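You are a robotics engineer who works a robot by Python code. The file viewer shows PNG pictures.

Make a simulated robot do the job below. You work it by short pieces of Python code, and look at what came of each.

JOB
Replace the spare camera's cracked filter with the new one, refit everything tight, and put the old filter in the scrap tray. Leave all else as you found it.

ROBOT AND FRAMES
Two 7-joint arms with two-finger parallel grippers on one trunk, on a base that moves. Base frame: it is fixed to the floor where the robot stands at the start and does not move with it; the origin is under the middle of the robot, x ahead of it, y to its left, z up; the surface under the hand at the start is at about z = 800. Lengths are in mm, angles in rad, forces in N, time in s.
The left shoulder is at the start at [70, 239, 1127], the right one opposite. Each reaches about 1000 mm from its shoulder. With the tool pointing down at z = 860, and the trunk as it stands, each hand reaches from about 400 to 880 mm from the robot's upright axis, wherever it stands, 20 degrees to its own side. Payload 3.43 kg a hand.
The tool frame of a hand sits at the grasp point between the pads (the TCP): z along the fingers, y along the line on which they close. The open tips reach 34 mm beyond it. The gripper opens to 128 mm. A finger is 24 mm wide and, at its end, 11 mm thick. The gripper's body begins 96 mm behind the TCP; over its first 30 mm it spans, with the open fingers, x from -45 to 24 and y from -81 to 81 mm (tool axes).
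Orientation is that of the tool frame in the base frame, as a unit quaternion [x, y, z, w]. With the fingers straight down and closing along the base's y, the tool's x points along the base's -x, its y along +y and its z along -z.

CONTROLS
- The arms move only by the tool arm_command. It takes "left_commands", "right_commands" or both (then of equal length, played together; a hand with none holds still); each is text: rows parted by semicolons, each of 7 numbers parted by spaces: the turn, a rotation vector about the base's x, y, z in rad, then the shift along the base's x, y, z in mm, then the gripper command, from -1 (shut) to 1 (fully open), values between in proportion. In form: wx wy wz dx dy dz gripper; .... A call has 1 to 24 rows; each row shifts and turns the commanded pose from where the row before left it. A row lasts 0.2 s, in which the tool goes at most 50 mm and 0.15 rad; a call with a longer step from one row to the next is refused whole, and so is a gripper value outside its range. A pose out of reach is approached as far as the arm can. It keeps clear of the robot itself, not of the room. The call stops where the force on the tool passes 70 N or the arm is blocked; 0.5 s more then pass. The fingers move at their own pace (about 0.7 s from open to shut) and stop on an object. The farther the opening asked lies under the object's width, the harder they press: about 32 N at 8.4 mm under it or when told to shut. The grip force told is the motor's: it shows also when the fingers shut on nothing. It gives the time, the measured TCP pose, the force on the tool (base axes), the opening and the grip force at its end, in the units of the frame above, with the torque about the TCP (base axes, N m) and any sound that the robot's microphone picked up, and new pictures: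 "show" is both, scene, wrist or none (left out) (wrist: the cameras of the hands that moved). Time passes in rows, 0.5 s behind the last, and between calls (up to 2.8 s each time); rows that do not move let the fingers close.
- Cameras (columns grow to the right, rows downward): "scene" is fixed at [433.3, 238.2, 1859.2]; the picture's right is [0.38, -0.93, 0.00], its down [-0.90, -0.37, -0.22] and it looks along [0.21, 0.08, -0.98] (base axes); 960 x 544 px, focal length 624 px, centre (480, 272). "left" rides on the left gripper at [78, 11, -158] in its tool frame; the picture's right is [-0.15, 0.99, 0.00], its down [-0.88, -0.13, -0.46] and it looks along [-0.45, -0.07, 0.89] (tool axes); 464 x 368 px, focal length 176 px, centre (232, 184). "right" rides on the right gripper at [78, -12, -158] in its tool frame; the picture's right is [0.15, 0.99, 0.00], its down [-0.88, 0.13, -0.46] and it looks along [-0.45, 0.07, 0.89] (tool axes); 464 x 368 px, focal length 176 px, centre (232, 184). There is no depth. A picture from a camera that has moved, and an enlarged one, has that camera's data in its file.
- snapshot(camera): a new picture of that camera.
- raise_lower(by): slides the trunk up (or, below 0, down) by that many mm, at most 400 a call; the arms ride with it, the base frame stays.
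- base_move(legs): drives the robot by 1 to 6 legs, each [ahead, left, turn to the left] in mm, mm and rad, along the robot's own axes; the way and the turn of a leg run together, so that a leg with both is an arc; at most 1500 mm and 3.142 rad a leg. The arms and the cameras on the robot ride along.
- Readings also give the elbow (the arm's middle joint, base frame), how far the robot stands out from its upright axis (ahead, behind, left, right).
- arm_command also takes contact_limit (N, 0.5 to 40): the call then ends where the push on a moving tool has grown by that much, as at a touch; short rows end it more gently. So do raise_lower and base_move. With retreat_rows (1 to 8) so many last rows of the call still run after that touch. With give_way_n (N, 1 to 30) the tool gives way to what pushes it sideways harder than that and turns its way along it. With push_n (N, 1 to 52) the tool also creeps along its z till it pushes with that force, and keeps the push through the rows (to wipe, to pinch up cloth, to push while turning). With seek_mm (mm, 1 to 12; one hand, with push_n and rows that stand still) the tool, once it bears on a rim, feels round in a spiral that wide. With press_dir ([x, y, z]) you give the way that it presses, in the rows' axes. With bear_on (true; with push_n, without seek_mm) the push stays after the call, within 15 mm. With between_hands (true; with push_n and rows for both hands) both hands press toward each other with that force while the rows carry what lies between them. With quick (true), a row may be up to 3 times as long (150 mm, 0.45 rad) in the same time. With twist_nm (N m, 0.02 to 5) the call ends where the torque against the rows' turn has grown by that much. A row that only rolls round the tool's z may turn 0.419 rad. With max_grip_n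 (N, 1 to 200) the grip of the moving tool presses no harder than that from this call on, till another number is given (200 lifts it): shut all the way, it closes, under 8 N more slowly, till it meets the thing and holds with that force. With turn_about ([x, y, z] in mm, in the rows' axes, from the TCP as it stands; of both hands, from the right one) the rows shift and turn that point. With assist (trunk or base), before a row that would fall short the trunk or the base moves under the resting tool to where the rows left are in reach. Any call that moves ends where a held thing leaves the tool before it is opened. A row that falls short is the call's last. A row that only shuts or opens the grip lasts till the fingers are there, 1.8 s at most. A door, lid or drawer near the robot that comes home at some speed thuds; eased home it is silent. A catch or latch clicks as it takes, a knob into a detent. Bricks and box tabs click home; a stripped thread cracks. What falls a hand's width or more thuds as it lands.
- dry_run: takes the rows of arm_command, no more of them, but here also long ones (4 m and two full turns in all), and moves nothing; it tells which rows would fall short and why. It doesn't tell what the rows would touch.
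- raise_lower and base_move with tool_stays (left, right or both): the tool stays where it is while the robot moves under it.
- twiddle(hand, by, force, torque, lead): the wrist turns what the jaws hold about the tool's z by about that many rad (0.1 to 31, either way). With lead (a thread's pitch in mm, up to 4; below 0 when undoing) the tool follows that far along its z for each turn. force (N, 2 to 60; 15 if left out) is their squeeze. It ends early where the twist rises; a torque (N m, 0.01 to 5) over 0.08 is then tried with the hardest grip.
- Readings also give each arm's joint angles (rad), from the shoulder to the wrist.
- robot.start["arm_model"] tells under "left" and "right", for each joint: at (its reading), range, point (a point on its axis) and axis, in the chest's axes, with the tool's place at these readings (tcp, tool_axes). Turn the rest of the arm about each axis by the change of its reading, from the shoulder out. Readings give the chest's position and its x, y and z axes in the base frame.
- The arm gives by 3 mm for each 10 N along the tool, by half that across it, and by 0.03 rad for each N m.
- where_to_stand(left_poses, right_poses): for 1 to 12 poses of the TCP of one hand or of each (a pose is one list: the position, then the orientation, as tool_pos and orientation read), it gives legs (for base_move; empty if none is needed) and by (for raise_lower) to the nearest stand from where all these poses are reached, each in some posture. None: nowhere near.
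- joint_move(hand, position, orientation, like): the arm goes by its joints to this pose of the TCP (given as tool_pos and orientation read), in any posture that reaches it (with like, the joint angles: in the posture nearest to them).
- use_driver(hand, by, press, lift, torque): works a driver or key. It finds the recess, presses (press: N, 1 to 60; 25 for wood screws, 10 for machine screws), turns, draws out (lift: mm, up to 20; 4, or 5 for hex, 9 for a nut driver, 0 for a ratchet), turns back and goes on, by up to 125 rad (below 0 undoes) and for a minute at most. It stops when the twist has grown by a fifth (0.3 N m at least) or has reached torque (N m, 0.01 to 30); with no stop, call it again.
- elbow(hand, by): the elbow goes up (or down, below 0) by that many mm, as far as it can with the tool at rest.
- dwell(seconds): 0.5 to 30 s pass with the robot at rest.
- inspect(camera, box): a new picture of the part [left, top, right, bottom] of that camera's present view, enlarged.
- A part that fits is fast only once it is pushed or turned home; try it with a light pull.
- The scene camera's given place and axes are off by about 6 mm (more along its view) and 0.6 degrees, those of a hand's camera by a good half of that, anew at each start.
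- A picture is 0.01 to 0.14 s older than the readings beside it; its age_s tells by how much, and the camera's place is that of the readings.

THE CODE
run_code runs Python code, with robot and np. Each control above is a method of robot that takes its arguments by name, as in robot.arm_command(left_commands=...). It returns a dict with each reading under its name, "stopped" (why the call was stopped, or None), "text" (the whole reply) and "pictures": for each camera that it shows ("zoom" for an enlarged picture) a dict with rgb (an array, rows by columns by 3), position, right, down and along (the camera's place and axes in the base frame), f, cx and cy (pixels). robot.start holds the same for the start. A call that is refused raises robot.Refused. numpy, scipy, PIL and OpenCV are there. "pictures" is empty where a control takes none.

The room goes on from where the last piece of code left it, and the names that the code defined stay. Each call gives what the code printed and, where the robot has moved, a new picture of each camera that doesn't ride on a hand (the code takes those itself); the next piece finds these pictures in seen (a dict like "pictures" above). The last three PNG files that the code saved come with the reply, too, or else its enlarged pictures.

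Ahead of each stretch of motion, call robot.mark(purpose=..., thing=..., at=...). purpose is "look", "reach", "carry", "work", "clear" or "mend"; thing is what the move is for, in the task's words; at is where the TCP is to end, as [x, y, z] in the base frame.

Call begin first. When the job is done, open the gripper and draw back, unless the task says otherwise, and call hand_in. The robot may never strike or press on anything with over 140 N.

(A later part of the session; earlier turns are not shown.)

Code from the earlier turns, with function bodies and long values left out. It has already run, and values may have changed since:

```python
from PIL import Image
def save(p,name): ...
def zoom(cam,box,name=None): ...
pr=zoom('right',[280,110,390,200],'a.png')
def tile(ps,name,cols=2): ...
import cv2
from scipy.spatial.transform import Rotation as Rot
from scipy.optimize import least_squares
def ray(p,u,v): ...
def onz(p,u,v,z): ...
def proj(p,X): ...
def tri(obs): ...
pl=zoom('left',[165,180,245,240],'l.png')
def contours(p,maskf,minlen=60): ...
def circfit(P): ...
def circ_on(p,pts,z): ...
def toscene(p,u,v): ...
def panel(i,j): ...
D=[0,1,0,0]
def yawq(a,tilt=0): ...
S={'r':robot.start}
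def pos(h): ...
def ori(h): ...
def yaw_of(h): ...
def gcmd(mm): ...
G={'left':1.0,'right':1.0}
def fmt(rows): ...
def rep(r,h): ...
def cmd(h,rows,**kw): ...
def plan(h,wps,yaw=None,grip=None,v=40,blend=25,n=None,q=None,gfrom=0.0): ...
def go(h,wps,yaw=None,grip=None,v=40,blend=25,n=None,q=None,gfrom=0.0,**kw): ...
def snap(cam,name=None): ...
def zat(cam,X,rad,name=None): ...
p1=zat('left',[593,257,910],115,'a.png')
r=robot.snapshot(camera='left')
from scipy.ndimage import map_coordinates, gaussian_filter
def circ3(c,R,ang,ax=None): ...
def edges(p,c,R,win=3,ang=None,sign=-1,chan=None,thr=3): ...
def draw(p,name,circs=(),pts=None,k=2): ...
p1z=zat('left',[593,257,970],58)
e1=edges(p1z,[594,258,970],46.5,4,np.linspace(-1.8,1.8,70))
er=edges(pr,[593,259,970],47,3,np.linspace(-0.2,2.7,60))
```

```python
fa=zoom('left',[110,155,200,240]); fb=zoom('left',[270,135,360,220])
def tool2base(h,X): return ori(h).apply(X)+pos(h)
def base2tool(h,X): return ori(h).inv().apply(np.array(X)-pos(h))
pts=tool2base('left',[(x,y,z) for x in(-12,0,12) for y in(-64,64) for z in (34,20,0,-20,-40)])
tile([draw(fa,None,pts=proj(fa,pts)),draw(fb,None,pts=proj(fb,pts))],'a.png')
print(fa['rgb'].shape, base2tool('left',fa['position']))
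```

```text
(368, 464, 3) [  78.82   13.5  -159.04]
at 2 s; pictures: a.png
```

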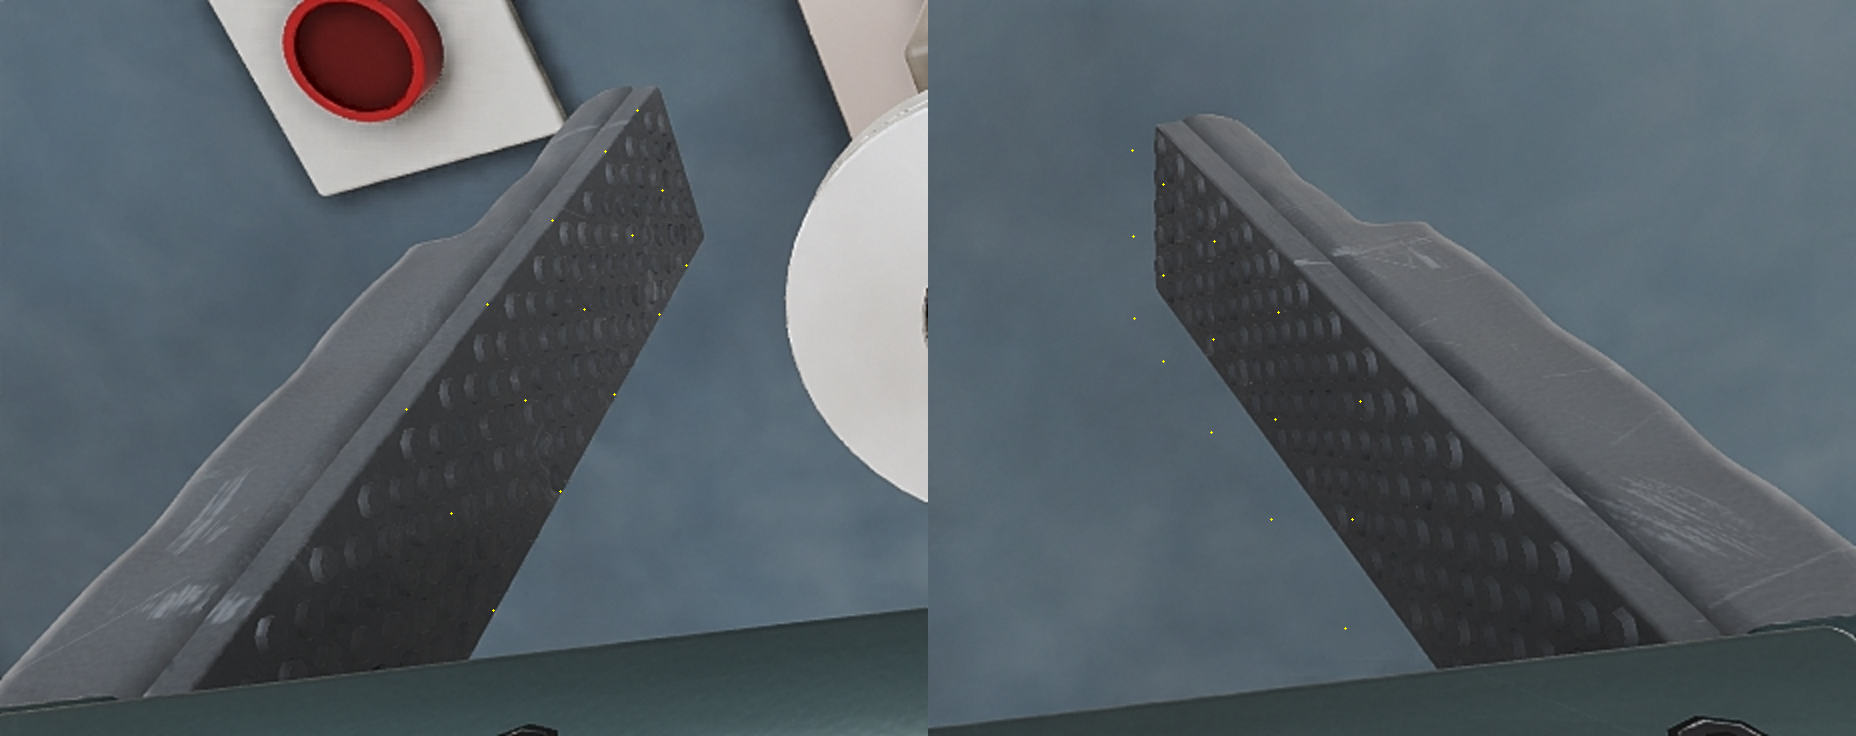

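```python
def camR(p): return Rot.from_matrix(np.stack([p['right'],p['down'],p['along']],1))
HE={}
for h,p in (('left',pl),('right',pr)):
    R0=Rot.from_quat(robot.start[h+'_orientation']); t0=np.array(robot.start[h+'_tool_pos'])
    HE[h]=(R0.inv()*camR(p),R0.inv().apply(p['position']-t0)); print(h,HE[h][1],HE[h][0].as_matrix().T.round(4).tolist())
def toolpose(h,p):
    R=camR(p)*HE[h][0].inv(); return p['position']-R.apply(HE[h][1]),R
t,R=toolpose('left',fa); print(t,R.as_quat().round(4).tolist())
def intool(h,p):
    q=dict(p); M=HE[h][0].as_matrix(); q.update(position=HE[h][1],right=M[:,0],down=M[:,1],along=M[:,2]); return q
A,B=intool('left',fa),intool('left',fb)
obsL=[(A,659/2,88/2),(A,704/2,238/2),(B,(1156-928)/2,126/2),(B,(1157-928)/2,289/2)]
for z in (31,34,37): print(z,[onz(p,u,v,z) for p,u,v in obsL])
print(robot.dry_run(left_commands='0 0 0 0 0 0 1').keys())
```

```text
left [  76.92   12.28 -159.07] [[-0.1467, 0.9892, -0.0017], [-0.88, -0.1313, -0.4564], [-0.4517, -0.0655, 0.8898]]
right [  78.21  -11.81 -157.32] [[0.1464, 0.9892, 0.0004], [-0.8804, 0.1304, -0.4559], [-0.4511, 0.0664, 0.89]]
[ 534.73  288.17 1052.41] [-0.0006, 1.0, -0.0008, -0.0016]
31 [array([ 13.71, -59.98,  31.  ]), array([ -8.76, -60.15,  31.  ]), array([13.55, 65.26, 31.  ]), array([-9. , 65.3, 31. ])]
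34 [array([ 12.71, -61.12,  34.  ]), array([-10.11, -61.3 ,  34.  ]), array([12.55, 66.09, 34.  ]), array([-10.35,  66.14,  34.  ])]
37 [array([ 11.71, -62.26,  37.  ]), array([-11.46, -62.44,  37.  ]), array([11.54, 66.93, 37.  ]), array([-11.71,  66.97,  37.  ])]
dict_keys(['stopped', 'text', 'every row is in reach', 'pictures'])
at 2 s; pictures: scene
```

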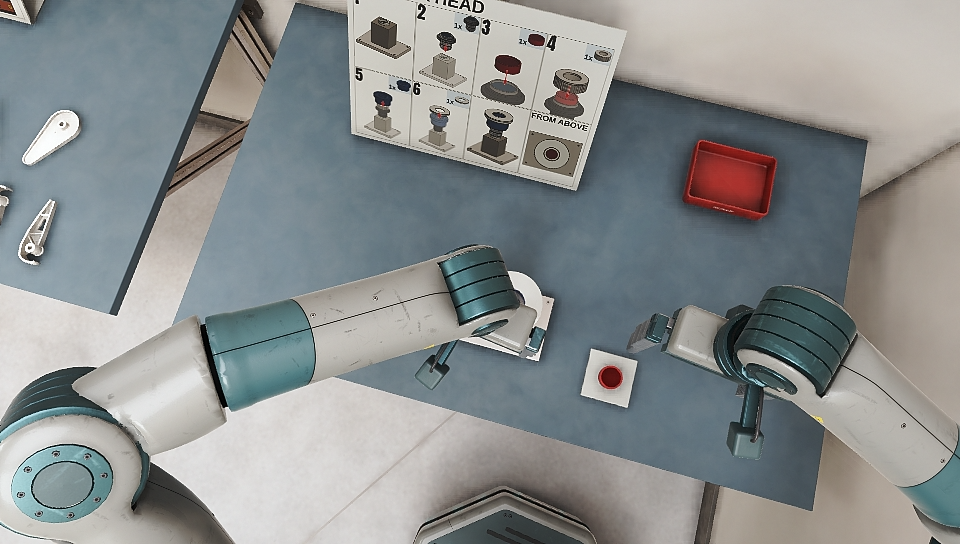

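```python
HE0=dict(HE)
HE['left']=(HE0['left'][0],np.array([76.1,9.85,-160.1]))
C={'left':np.array([535.5,288.,1053.5]),'right':np.array(robot.start['right_tool_pos'],float)}
Q={'left':Rot.from_quat(D),'right':Rot.from_quat(D)}
def mpos(h): return np.array(S['r'][h+'_tool_pos'],float)
def mori(h): return Rot.from_quat(S['r'][h+'_orientation'])
def pos(h): return C[h].copy()
def ori(h): return Q[h]
def sync(h): C[h]=mpos(h); Q[h]=mori(h)
def rep(r,h):
    tl=mori(h).apply([0,0,1]); yw=(mori(h)*Rot.from_quat(D).inv()).as_rotvec()[2]
    print(f"t={r['time']} stop={r['stopped']} cmd={C[h]} pos={r[h+'_tool_pos']} yaw={yw:.3f} zax=({tl[0]:.4f},{tl[1]:.4f}) F={r[h+'_contact_force']} T={r[h+'_torque']} gap={r[h+'_finger_gap']} gf={r[h+'_gripper_force']} j7={r[h+'_joint angles'][6]}")
    ex={k:v for k,v in r.items() if k not in robot.start and k!='pictures' and 'joints allow' not in k}
    if ex: print('   ',ex)
def cmd(h,rows,**kw):
    r=robot.arm_command(**{h+'_commands':fmt(rows)},**kw); S['r']=r; G[h]=rows[-1][6]
    for w in rows: C[h]=C[h]+np.array(w[3:6]); Q[h]=Rot.from_rotvec(w[:3])*Q[h]
    rep(r,h)
    if r['stopped'] or any(k in kw for k in ('push_n','give_way_n')): sync(h)
    return r
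def mycam(h,p):
    q=dict(p); M=(Q[h]*HE[h][0]).as_matrix(); q.update(position=C[h]+Q[h].apply(HE[h][1]),right=M[:,0],down=M[:,1],along=M[:,2],tcp=C[h].copy(),R=Q[h],raw=p); return q
def zat(cam,X,rad,name=None):
    p=snap(cam)
    if cam!='scene': p=mycam(cam,p)
    u,v=proj(p,X)[0]; d=(np.array(X)-p['position'])@p['along']; k=rad*p['f']/d
    h,w=p['rgb'].shape[:2]
    b=[int(max(0,u-k*w/h)),int(max(0,v-k)),int(min(w,u+k*w/h)),int(min(h,v+k))]
    z=zoom(cam,b,name)
    return z if cam=='scene' else mycam(cam,z)
r=go('left',[[594.5,261,1022],[594.5,261,998]],v=25)
p2=zat('left',[594.5,261,968],60)
e2=edges(p2,[594.5,261,969],46.3,4,np.linspace(-1.8,1.8,70))
for z in (964,967,970,973): print(z,circ_on(p2,e2,z))
draw(p2,'a.png',pts=e2)
pr2=zat('right',[594.5,261,960],65); draw(pr2,'b.png');
```

```text
t=4.7 stop=None cmd=[594.5 261.  998. ] pos=[593.6, 259.6, 999.6] yaw=0.000 zax=(0.0020,0.0040) F=[-0.2, 0.5, 0.5] T=[-0.01, 0.03, -0.02] gap=128.0 gf=0.0 j7=-2.3
964 (array([598.6 , 261.39,  47.26]), np.float64(0.04055273336838994))
967 (array([597.36, 261.54,  46.53]), np.float64(0.03985521414707094))
970 (array([596.12, 261.69,  45.8 ]), np.float64(0.039154164021660165))
973 (array([594.88, 261.83,  45.07]), np.float64(0.03860040634328854))
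at 5 s; pictures: scene, a.png, b.png
```

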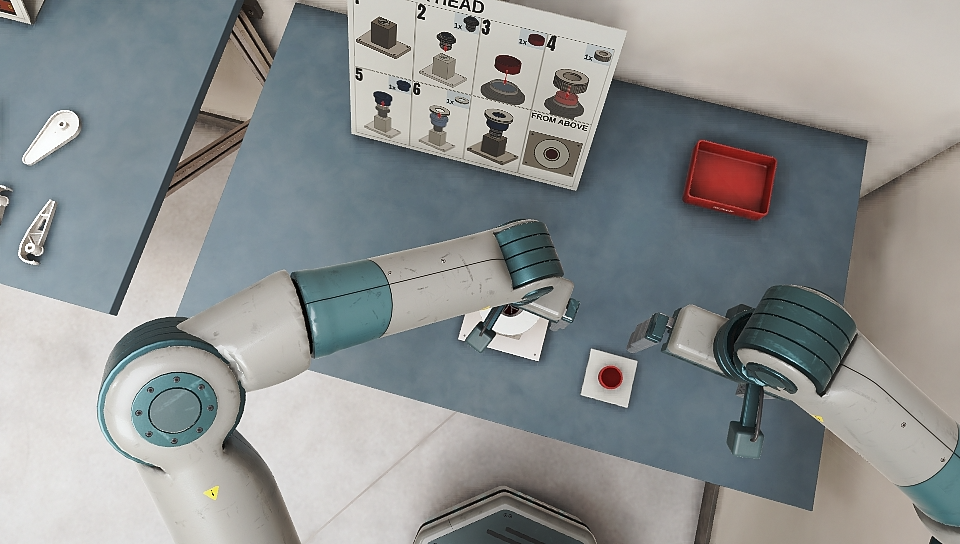

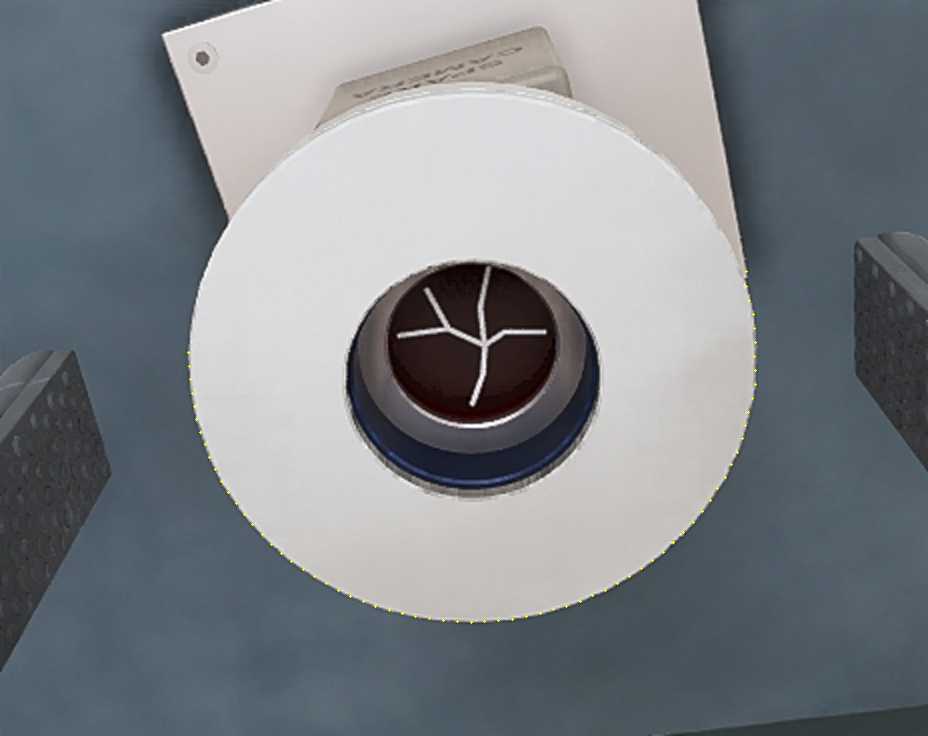

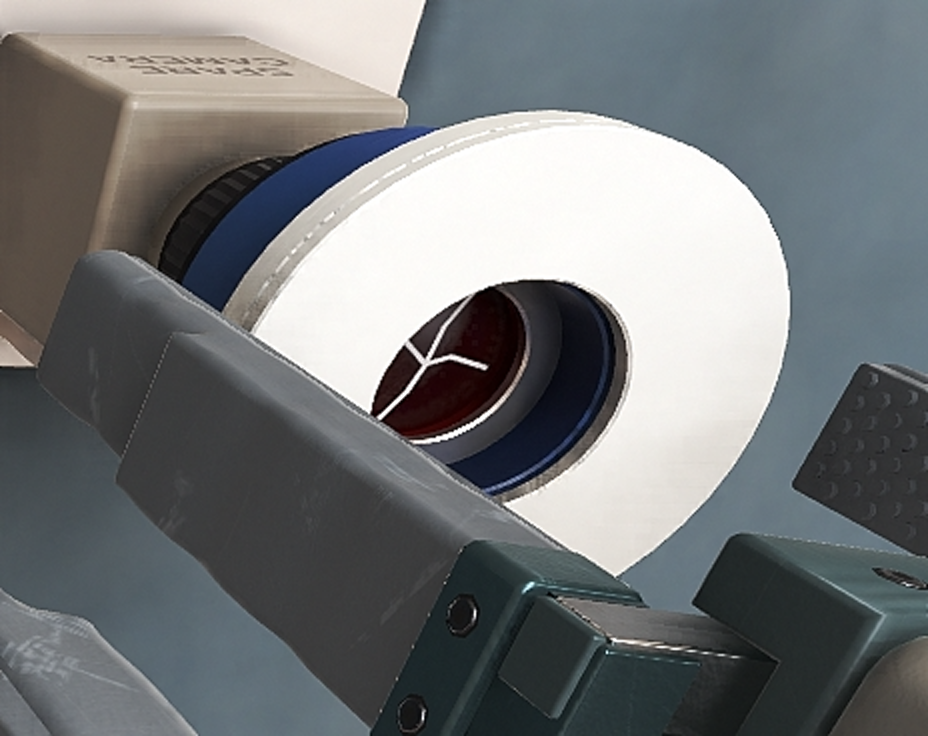

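```python
er2=edges(pr2,[595.5,261.8,967],47.3,3,np.linspace(0.5,2.6,50))
def shifted(p,d): q=dict(p); q['position']=p['position']+d; return q
def res(x):
    c=x[:3];R=x[3];q=shifted(pr2,x[4:7]);o=[]
    for p,e in((p2,e2),(q,er2)):
        P=np.array([onz(p,u,v,c[2]) for u,v in e]); o+=list((np.linalg.norm(P[:,:2]-c[:2],axis=1)-R)*2)
    o+=list(((proj(q,[(583,325,963),(606,325,963)])-np.array([(863,365),(793,487)])/2)/1.5).ravel())
    X,e=tri([(p2,486/2,343/2),(q,428/2,362/2)]); o+=list((proj(q,X)[0]-[214,181]))
    o+=list(x[4:7]/5)
    return o
s=least_squares(res,[596,261,968,46.5,0,0,0],loss='soft_l1'); print(s.x,np.array(s.fun[-9:]))
```

```text
[596.61 261.62 968.68  46.15   1.38  -0.15  -0.89] [-0.16 -0.61  0.01 -1.52 -0.01  0.11  0.28 -0.03 -0.18]
at 5 s; pictures: none, as the robot has not moved
```

```python
def still(h,g=None,n=3,**kw): return cmd(h,[[0,0,0,0,0,0,G[h] if g is None else g]]*n,**kw)
rows=plan('left',[[596.6,261.6,995.5]],grip=gcmd(104),n=2)+[[0,0,0,0,0,0,-1]]*3
r=cmd('left',rows,max_grip_n=32); print(r['text'])
p3=zat('left',[596.6,261.6,968],60); draw(p3,'a.png')
e3=edges(p3,[596.6,261.6,969],46.3,3,np.linspace(-1.2,1.2,70))
for z in (967,969): print(z,circ_on(p3,e3,z))
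draw(zat('right',[594.5,261,960],65),'b.png');
```

```text
t=6.2 stop=None cmd=[596.6 261.6 995.5] pos=[597.2, 261.3, 996.2] yaw=0.000 zax=(0.0000,0.0040) F=[1.2, 2.1, 0.8] T=[0.03, -0.06, -0.02] gap=91.1 gf=31.7 j7=-2.306
    {'left_mean force': [0.8, 1.8, 0.89], 'right_mean force': [0.13, 0.41, -0.03]}
time: 6.2
left_tool_pos: [597.2, 261.3, 996.2]
left_orientation: [0.0, 1.0, 0.002, 0.0]
left_contact_force: [1.2, 2.1, 0.8]
left_mean force: [0.8, 1.8, 0.89]
left_torque: [0.03, -0.06, -0.02]
left_finger_gap: 91.1
left_gripper_force: 31.7
left_joint angles: [-0.859, 2.503, 0.794, 1.794, -1.066, 1.201, -2.306]
left_elbow: [358.0, 478.5, 1344.5]
right_tool_pos: [586.5, 30.0, 1120.7]
right_orientation: [0.0, 1.0, -0.001, -0.001]
right_contact_force: [-0.1, -0.3, -0.4]
right_mean force: [0.13, 0.41, -0.03]
right_torque: [-0.02, 0.01, 0.03]
right_finger_gap: 128.0
right_gripper_force: 0.0
right_joint angles: [1.794, 0.141, -1.25, 1.433, -1.389, 1.943, -1.78]
right_elbow: [487.1, -270.1, 1232.9]
left joints allow a turn about the tool's z of: [0.698, -5.236]
trunk travel left (down, up): [-607.0, 333.0]
robot x, y, heading: [0.5, -0.4, -0.002]
stands out: [654.0, 299.0, 565.0, 344.0]
chest position: [6.6, 1.2, 1126.3]
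chest axes: [[1.0, 0.0001, -0.0045], [-0.0001, 1.0, -0.0014], [0.0045, 0.0014, 1.0]]
967 (array([596.76, 261.46,  46.23]), np.float64(0.04015111414576111))
969 (array([595.95, 261.56,  45.74]), np.float64(0.03972374290222902))
at 6 s; pictures: scene, a.png, b.png
```

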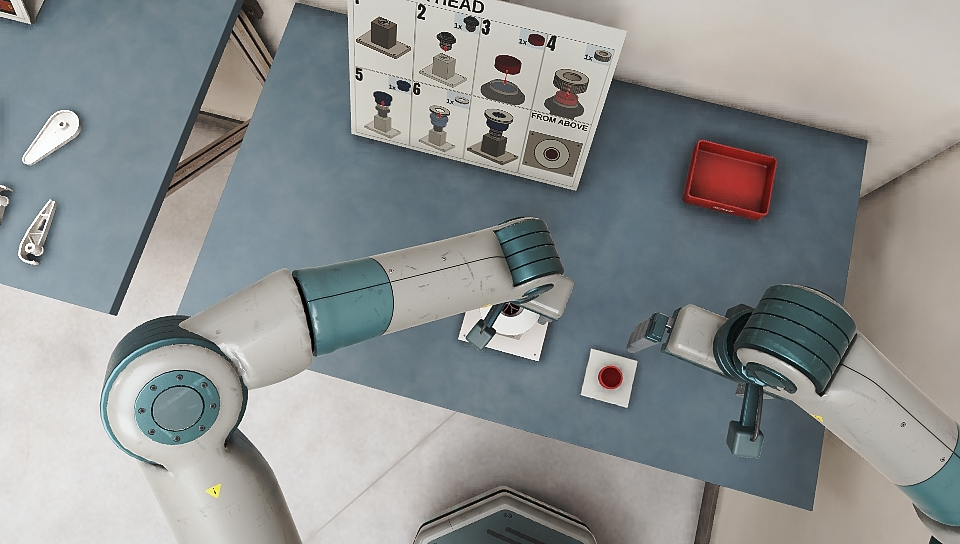

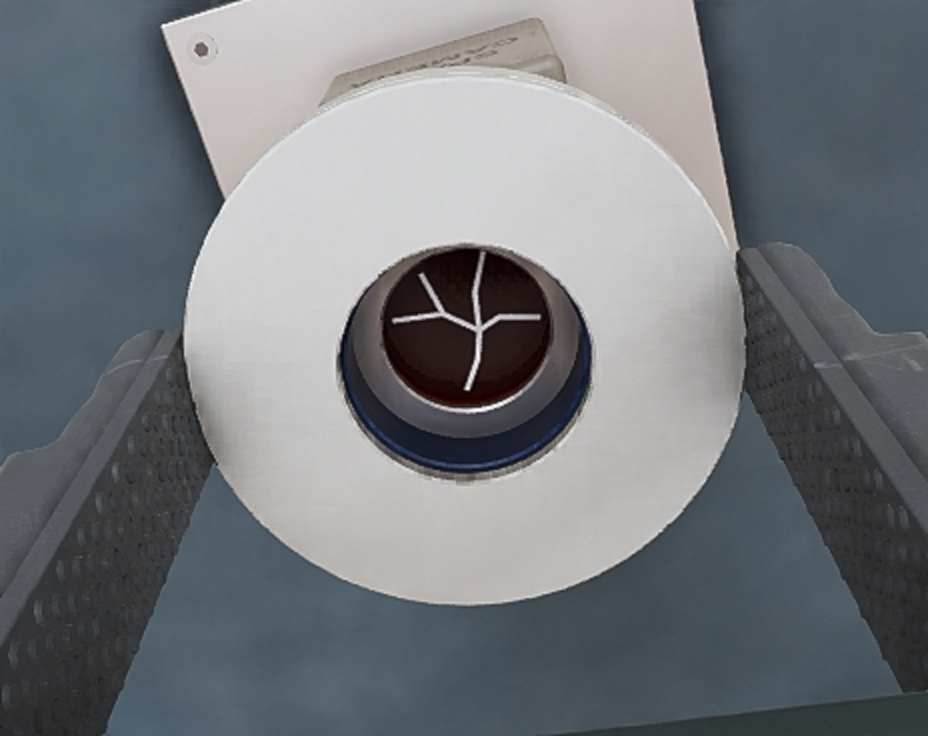

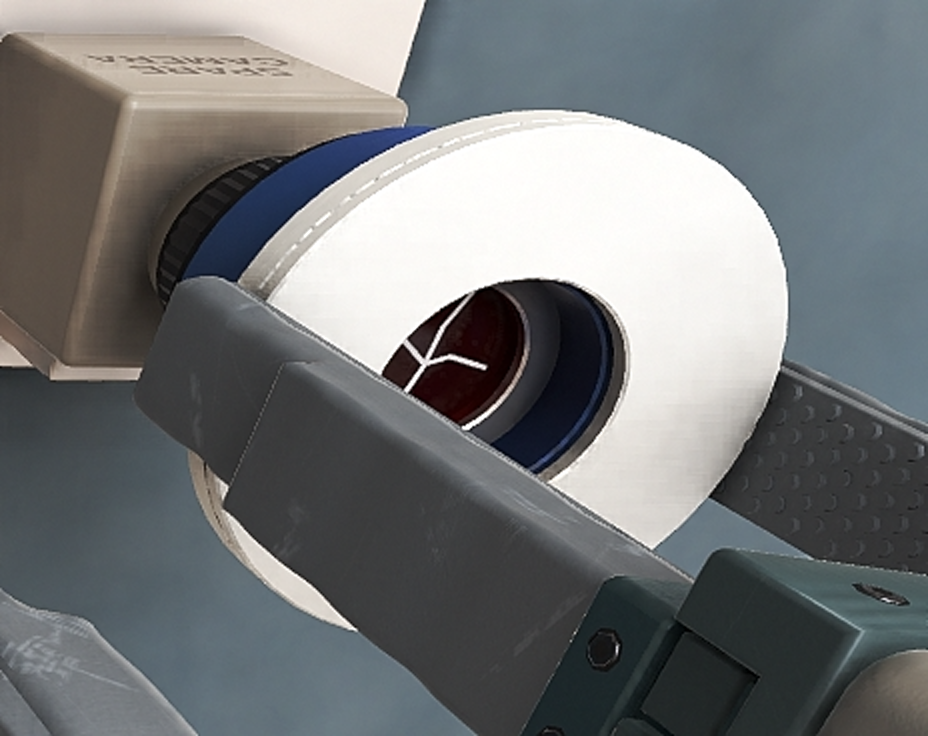

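```python
DIFF_POSE=pos('left')
robot.mark(purpose='work',thing='white diffuser ring',at=[596.6,261.6,1013.5])
r=cmd('left',[[0,0,0,0,0,2,-1]]*5+[[0,0,0,0,0,4,-1]]*2,contact_limit=12)
draw(zat('left',[596.6,261.6,975],65),'a.png');draw(zat('right',[594.5,261,965],70),'b.png');
```

```text
t=8.1 stop=None cmd=[ 596.6  261.6 1013.5] pos=[594.8, 263.1, 1016.0] yaw=0.000 zax=(0.0000,0.0040) F=[0.9, 0.1, -0.8] T=[-0.02, 0.04, 0.02] gap=91.1 gf=31.8 j7=-2.318
    {'heard': 'pop'}
at 8 s; pictures: scene, a.png, b.png
```

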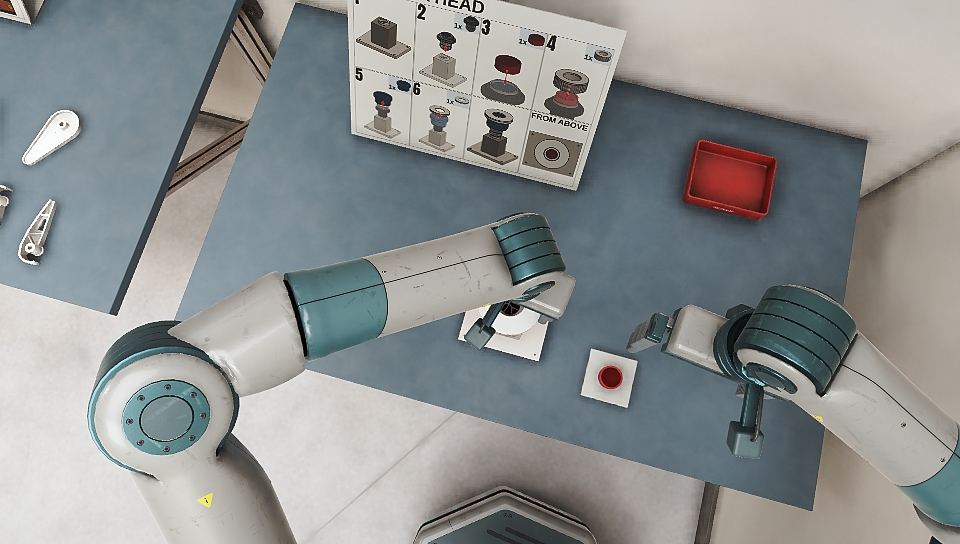

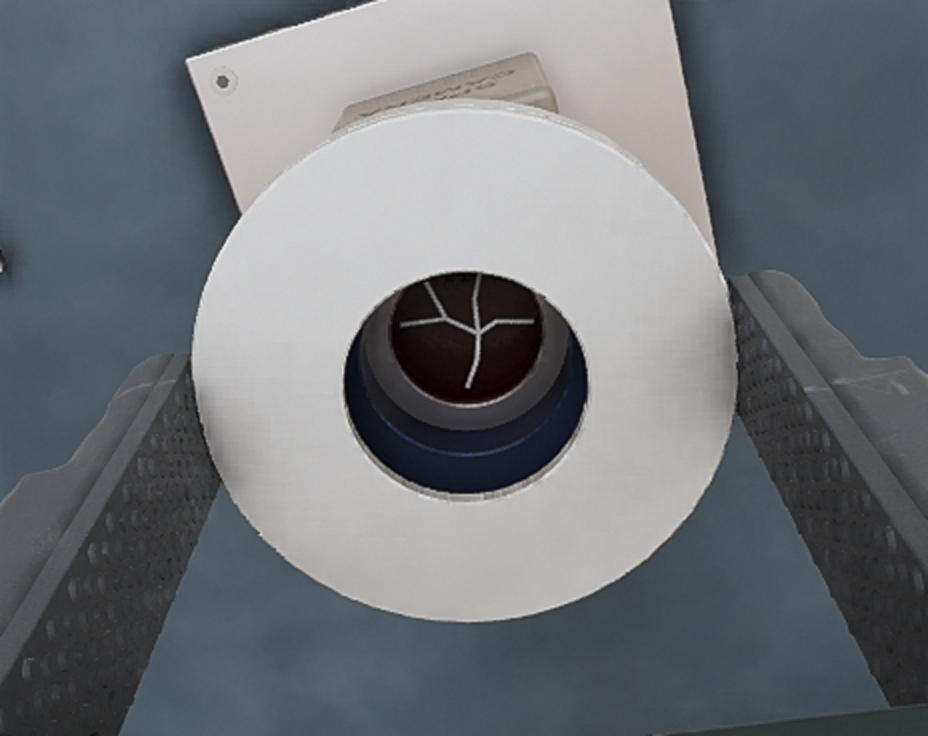

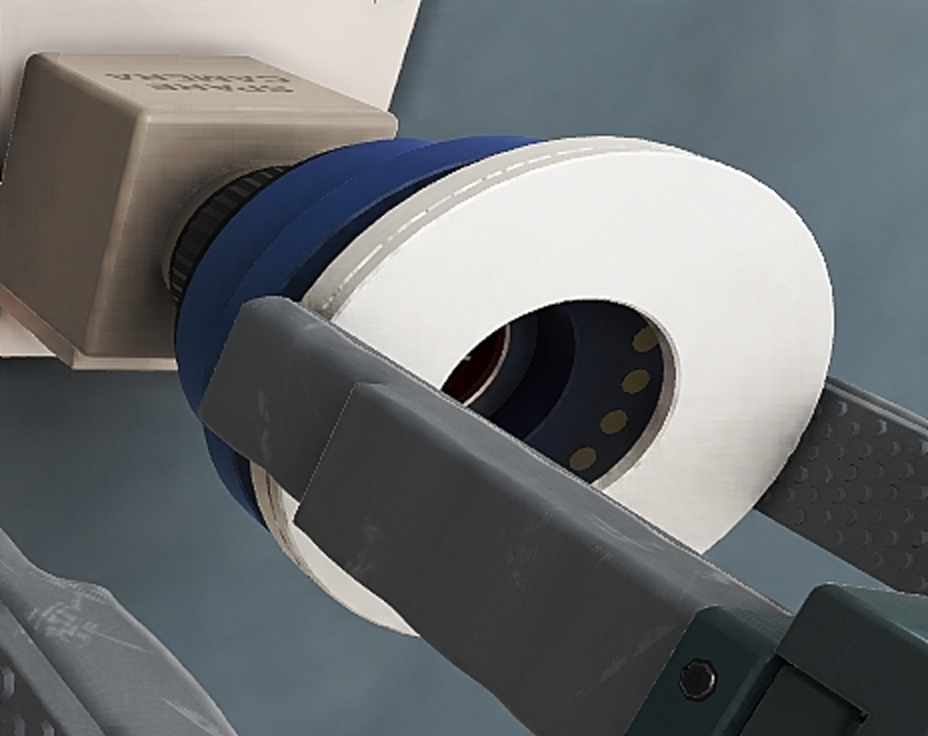

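```python
robot.mark(purpose='carry',thing='white diffuser ring',at=[690,445,835])
r=go('left',[[606,281,1024],[690,445,1010],[690,445,848]],v=42,blend=70)
c0=pos('left')
r=cmd('left',[[0,0,0,0,0,-3,-1]]*3+[[0,0,0,0,0,-1.5,-1]]*8,contact_limit=3)
draw(zat('left',[690,445,808],65),'a.png');
```

```text
t=11.1 stop=None cmd=[690. 445. 848.] pos=[690.1, 444.9, 851.5] yaw=0.000 zax=(0.0040,0.0040) F=[0.6, -0.2, -0.4] T=[0.0, 0.0, 0.01] gap=91.1 gf=31.3 j7=-2.834
t=13.4 stop=stopped in row 9 (left hand): the force on the tool changed by as much as was asked; the commanded pose now lies on the row's line, as far along as the tool got cmd=[690. 445. 827.] pos=[688.4, 442.4, 835.8] yaw=0.000 zax=(0.0020,0.0000) F=[-0.6, -0.7, 1.8] T=[-0.1, -0.03, -0.01] gap=91.1 gf=31.9 j7=-2.862
    {'stopped in row 9 (left hand)': "the force on the tool changed by as much as was asked; the commanded pose now lies on the row's line, as far along as the tool got"}
at 13 s; pictures: scene, a.png
```

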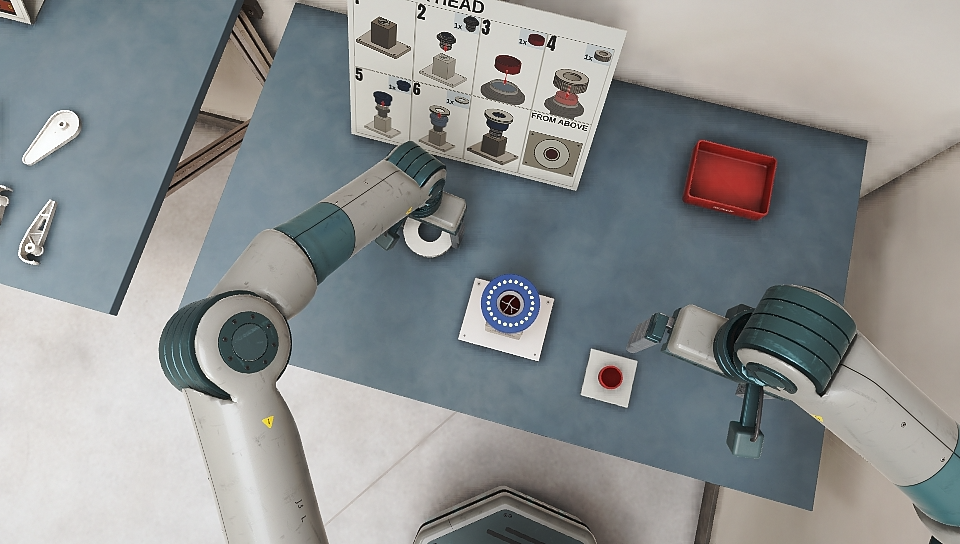

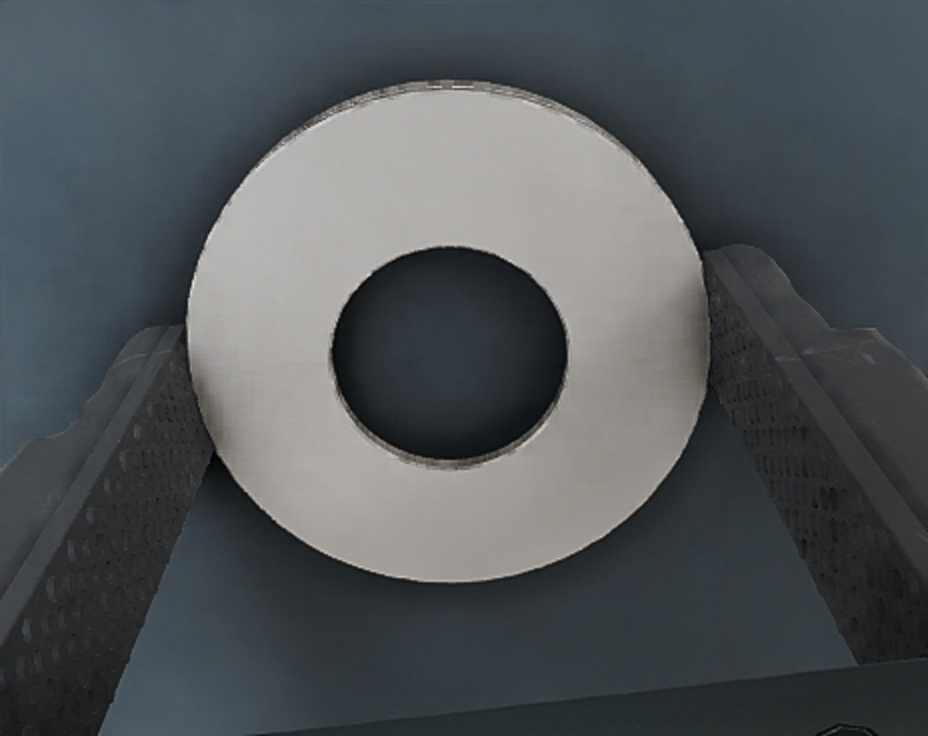

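```python
ZB={'left':1.5,'right':0.0}
def cmd(h,rows,**kw):
    c0,q0=C[h].copy(),Q[h]
    r=robot.arm_command(**{h+'_commands':fmt(rows)},**kw); S['r']=r; G[h]=rows[-1][6]
    for w in rows: C[h]=C[h]+np.array(w[3:6]); Q[h]=Rot.from_rotvec(w[:3])*Q[h]
    A=np.array(rows)
    if r['stopped'] or 'push_n' in kw:
        if np.abs(A[:,3:5]).max()>1e-6: C[h][:2]=mpos(h)[:2]
        if np.abs(A[:,5]).max()>1e-6 or 'push_n' in kw: C[h][2]=mpos(h)[2]-ZB[h]
        if np.abs(A[:,2]).max()>1e-6: Q[h]=Rot.from_quat(yawq((mori(h)*Rot.from_quat(D).inv()).as_rotvec()[2]))
    rep(r,h); return r
def rep(r,h):
    tl=mori(h).apply([0,0,1]); yw=(mori(h)*Rot.from_quat(D).inv()).as_rotvec()[2]
    print(f"t={r['time']} stop={r['stopped']} cmd={C[h]} pos={r[h+'_tool_pos']} yaw={yw:.3f} zax=({tl[0]:.4f},{tl[1]:.4f}) F={r[h+'_contact_force']} T={r[h+'_torque']} gap={r[h+'_finger_gap']} gf={r[h+'_gripper_force']} j7={r[h+'_joint angles'][6]}")
    ex={k:v for k,v in r.items() if k not in robot.start and k!='pictures' and 'joints allow' not in k and not k.startswith('stopped')}
    if ex: print('   ',ex)
C['left']=np.array([690,445,834.2]); Q['left']=Rot.from_quat(D)
DIFF_PARK=pos('left')
robot.mark(purpose='clear',thing='white diffuser ring',at=[690,445,900])
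still('left',gcmd(112),1)
pd0=zat('left',[690,445,808],65)
robot.mark(purpose='reach',thing='blue ring light',at=[596.6,261.7,985])
r=go('left',[[690,445,1030],[596.6,261.7,1035],[596.6,261.7,985]],v=42,blend=60)
p4=zat('left',[596.6,261.7,964],58)
e4=edges(p4,[596.6,261.7,964],42.7,3,np.linspace(-1.7,1.7,70),chan=[-0.5,-0.5,1])
for z in (961,963,965,967): print(z,circ_on(p4,e4,z))
draw(p4,'a.png',pts=e4);draw(zat('right',[594.5,261,960],65),'b.png');
```

```text
t=14.6 stop=None cmd=[690.  445.  834.2] pos=[688.6, 444.2, 835.8] yaw=0.000 zax=(0.0020,0.0000) F=[-0.3, 0.4, 0.1] T=[-0.01, 0.01, -0.03] gap=112.5 gf=0.1 j7=-2.864
    {'left_mean force': [-0.01, -0.17, 0.23], 'right_mean force': [0.03, 0.14, 0.11]}
t=17.9 stop=None cmd=[596.6 261.7 985. ] pos=[594.1, 260.0, 986.8] yaw=0.000 zax=(0.0000,0.0000) F=[-0.2, -0.3, 0.0] T=[-0.01, -0.02, 0.01] gap=112.5 gf=0.0 j7=-2.299
961 (array([599.11, 262.29,  42.76]), np.float64(0.0423603000359023))
963 (array([598.26, 262.4 ,  42.3 ]), np.float64(0.04191189360227199))
965 (array([597.4 , 262.5 ,  41.83]), np.float64(0.04146321962458188))
967 (array([596.55, 262.6 ,  41.37]), np.float64(0.04101427698772042))
at 18 s; pictures: scene, a.png, b.png
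```

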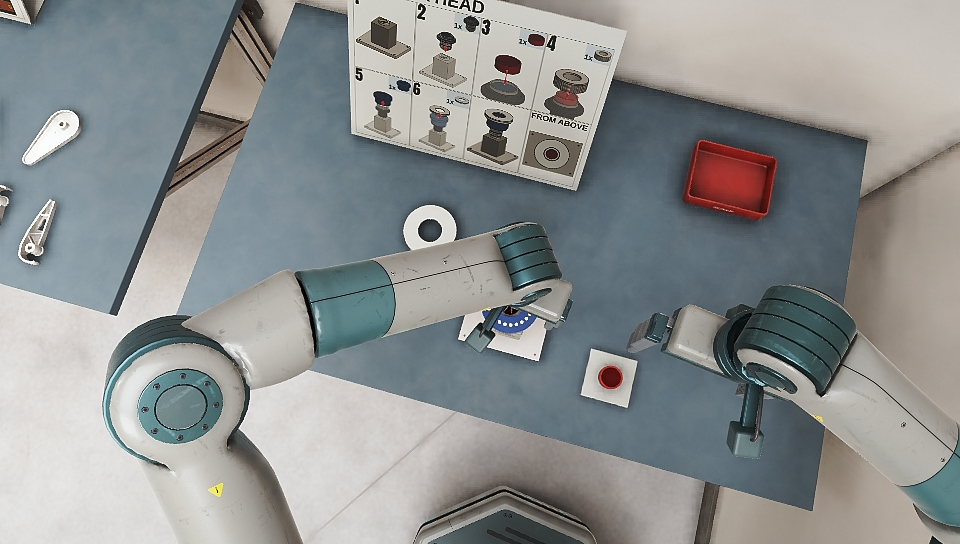

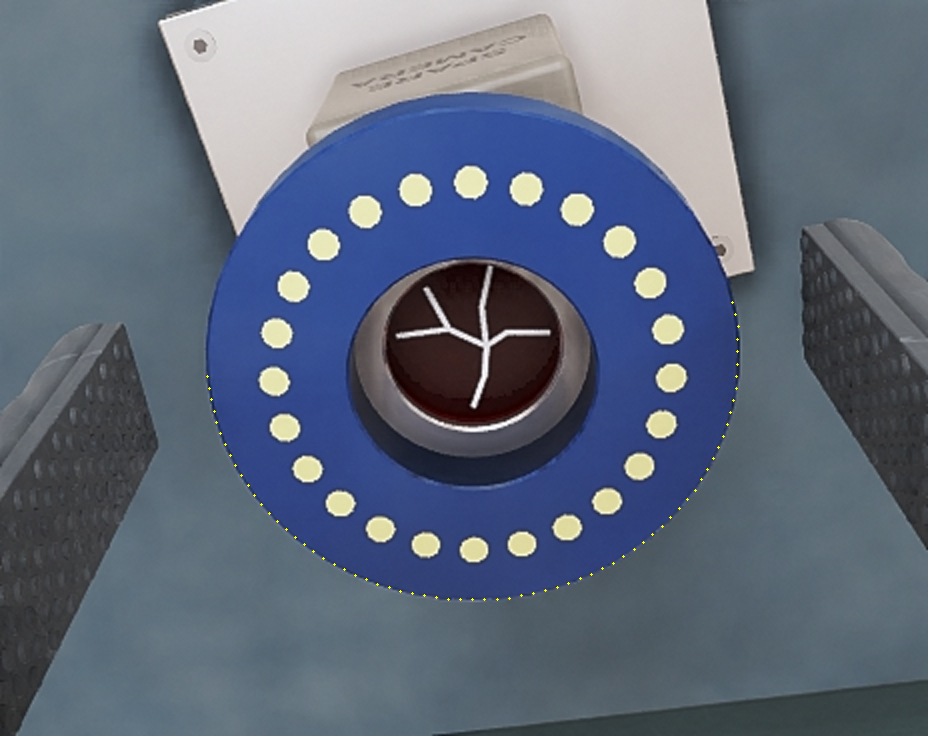

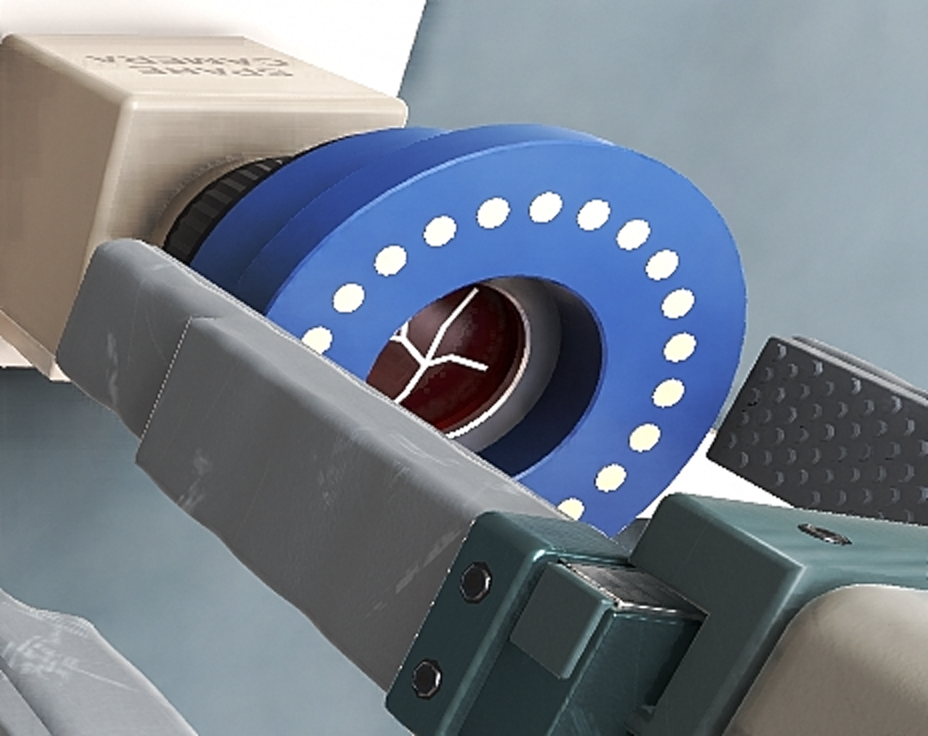

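```python
rows=plan('left',[[597.6,262.4,984]],grip=gcmd(96),n=2)+[[0,0,0,0,0,0,-1]]*3
r=cmd('left',rows)
LIGHT_POSE=pos('left'); p5=zat('left',[597.6,262.4,964],58)
e5=edges(p5,[597.6,262.4,964],42,3,np.linspace(-1.3,1.3,70),chan=[-0.5,-0.5,1]); print(circ_on(p5,e5,964))
robot.mark(purpose='work',thing='blue ring light',at=[597.6,262.4,1000])
r=cmd('left',[[0,0,0,0,0,2,-1]]*8,contact_limit=14)
draw(zat('left',[596.6,261.6,970],65),'a.png');draw(zat('right',[594.5,261,960],70),'b.png');
```

```text
t=19.4 stop=None cmd=[597.6 262.4 984. ] pos=[594.6, 260.8, 987.5] yaw=-0.002 zax=(-0.0000,-0.0020) F=[-0.5, -1.2, 0.5] T=[0.0, -0.09, -0.01] gap=84.4 gf=32.2 j7=-2.306
    {'left_mean force': [-0.69, -0.93, 0.59], 'right_mean force': [-0.01, -0.39, 0.33]}
(array([597.44, 262.46,  41.79]), np.float64(0.025966286413066086))
t=21.6 stop=None cmd=[ 597.6  262.4 1000. ] pos=[598.1, 261.5, 1004.3] yaw=-0.002 zax=(-0.0040,-0.0020) F=[-0.3, 0.6, -1.7] T=[-0.02, 0.01, 0.0] gap=84.3 gf=31.0 j7=-2.323
    {'heard': 'pop'}
at 22 s; pictures: scene, a.png, b.png
```

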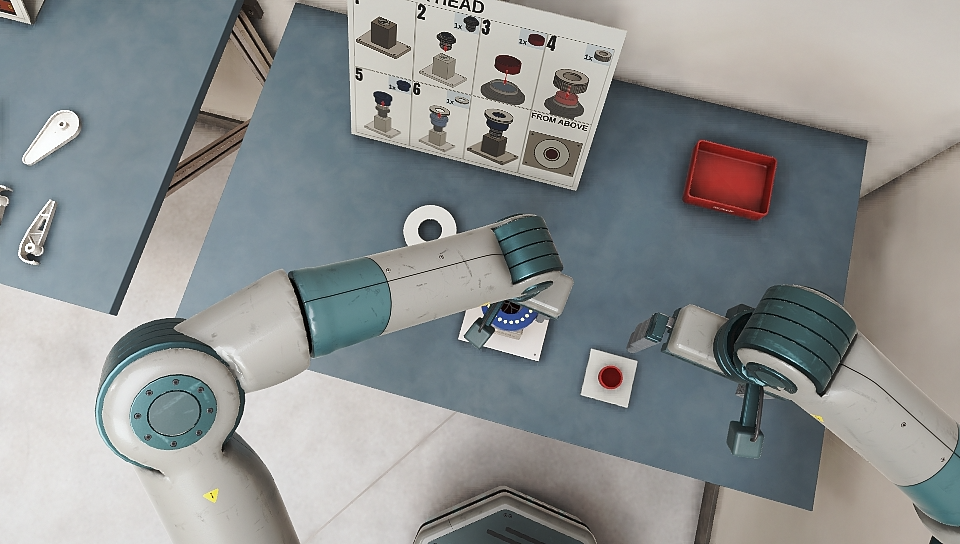

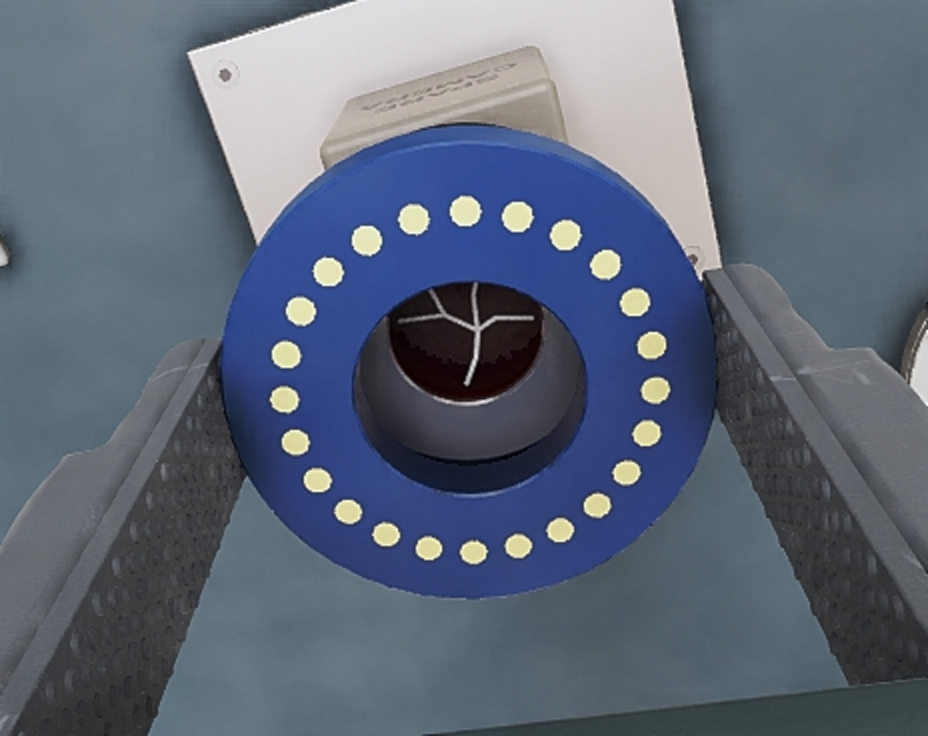

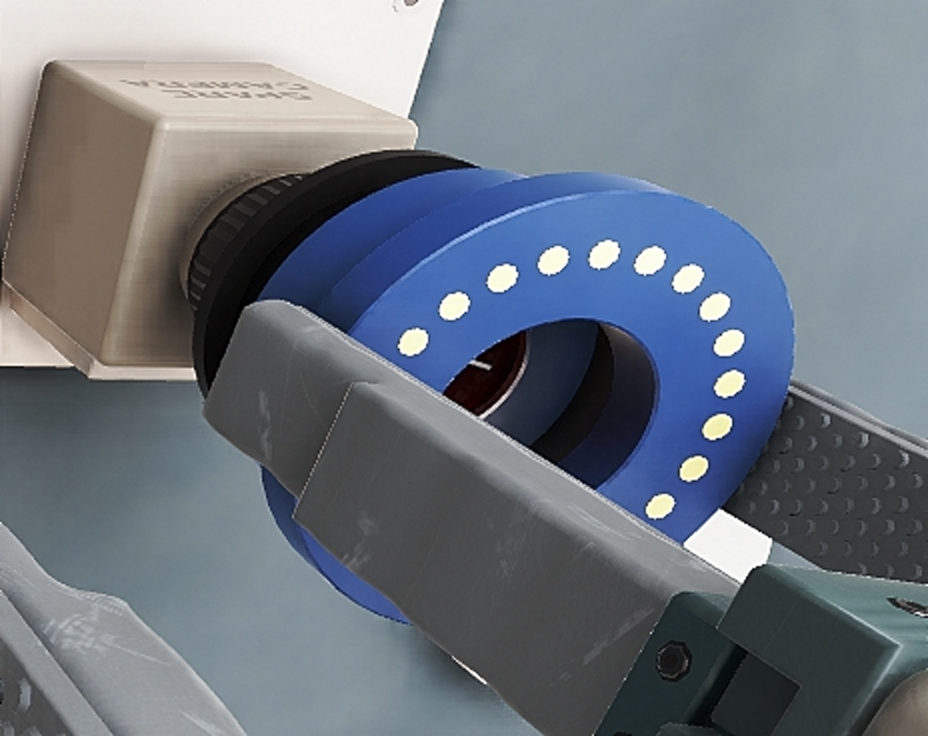

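```python
robot.mark(purpose='carry',thing='blue ring light',at=[580,445,857])
rows=[[0,0,0,0,0,6,-1],[0,0,0,0,0,9,-1]]
C['left'][2]+=15; rows+=plan('left',[[597.6,262.4,1045],[580,445,1035],[580,445,870]],v=42,blend=60); C['left'][2]-=15
print(np.array(rows)[:6,3:6])
r=cmd('left',rows)
r=cmd('left',[[0,0,0,0,0,-3,-1]]*3+[[0,0,0,0,0,-1.5,-1]]*9,contact_limit=4)
draw(zat('left',[580,445,838],65),'a.png');
prr=zat('right',[595,261,940],55);draw(prr,'b.png');
psr=zat('scene',[595,257,950],50,'c.png')
```

```text
[[ 0.    0.    6.  ]
 [ 0.    0.    9.  ]
 [ 0.    0.    7.48]
 [-1.   10.34 16.77]
 [-3.42 35.49  2.98]
 [-3.44 35.71 -1.69]]
t=24.8 stop=None cmd=[580. 445. 870.] pos=[578.2, 444.2, 872.4] yaw=-0.002 zax=(0.0040,0.0020) F=[0.6, -0.7, -0.1] T=[-0.01, -0.02, 0.01] gap=84.3 gf=31.3 j7=-2.569
t=27.1 stop=stopped in row 9 (left hand): the force on the tool changed by as much as was asked; the commanded pose now lies on the row's line, as far along as the tool got cmd=[580. 445. 858.] pos=[578.3, 444.9, 859.5] yaw=-0.002 zax=(0.0020,0.0020) F=[-1.5, -1.0, 1.2] T=[0.04, 0.0, -0.01] gap=84.3 gf=30.9 j7=-2.566
at 27 s; pictures: scene, a.png, b.png, c.png
```

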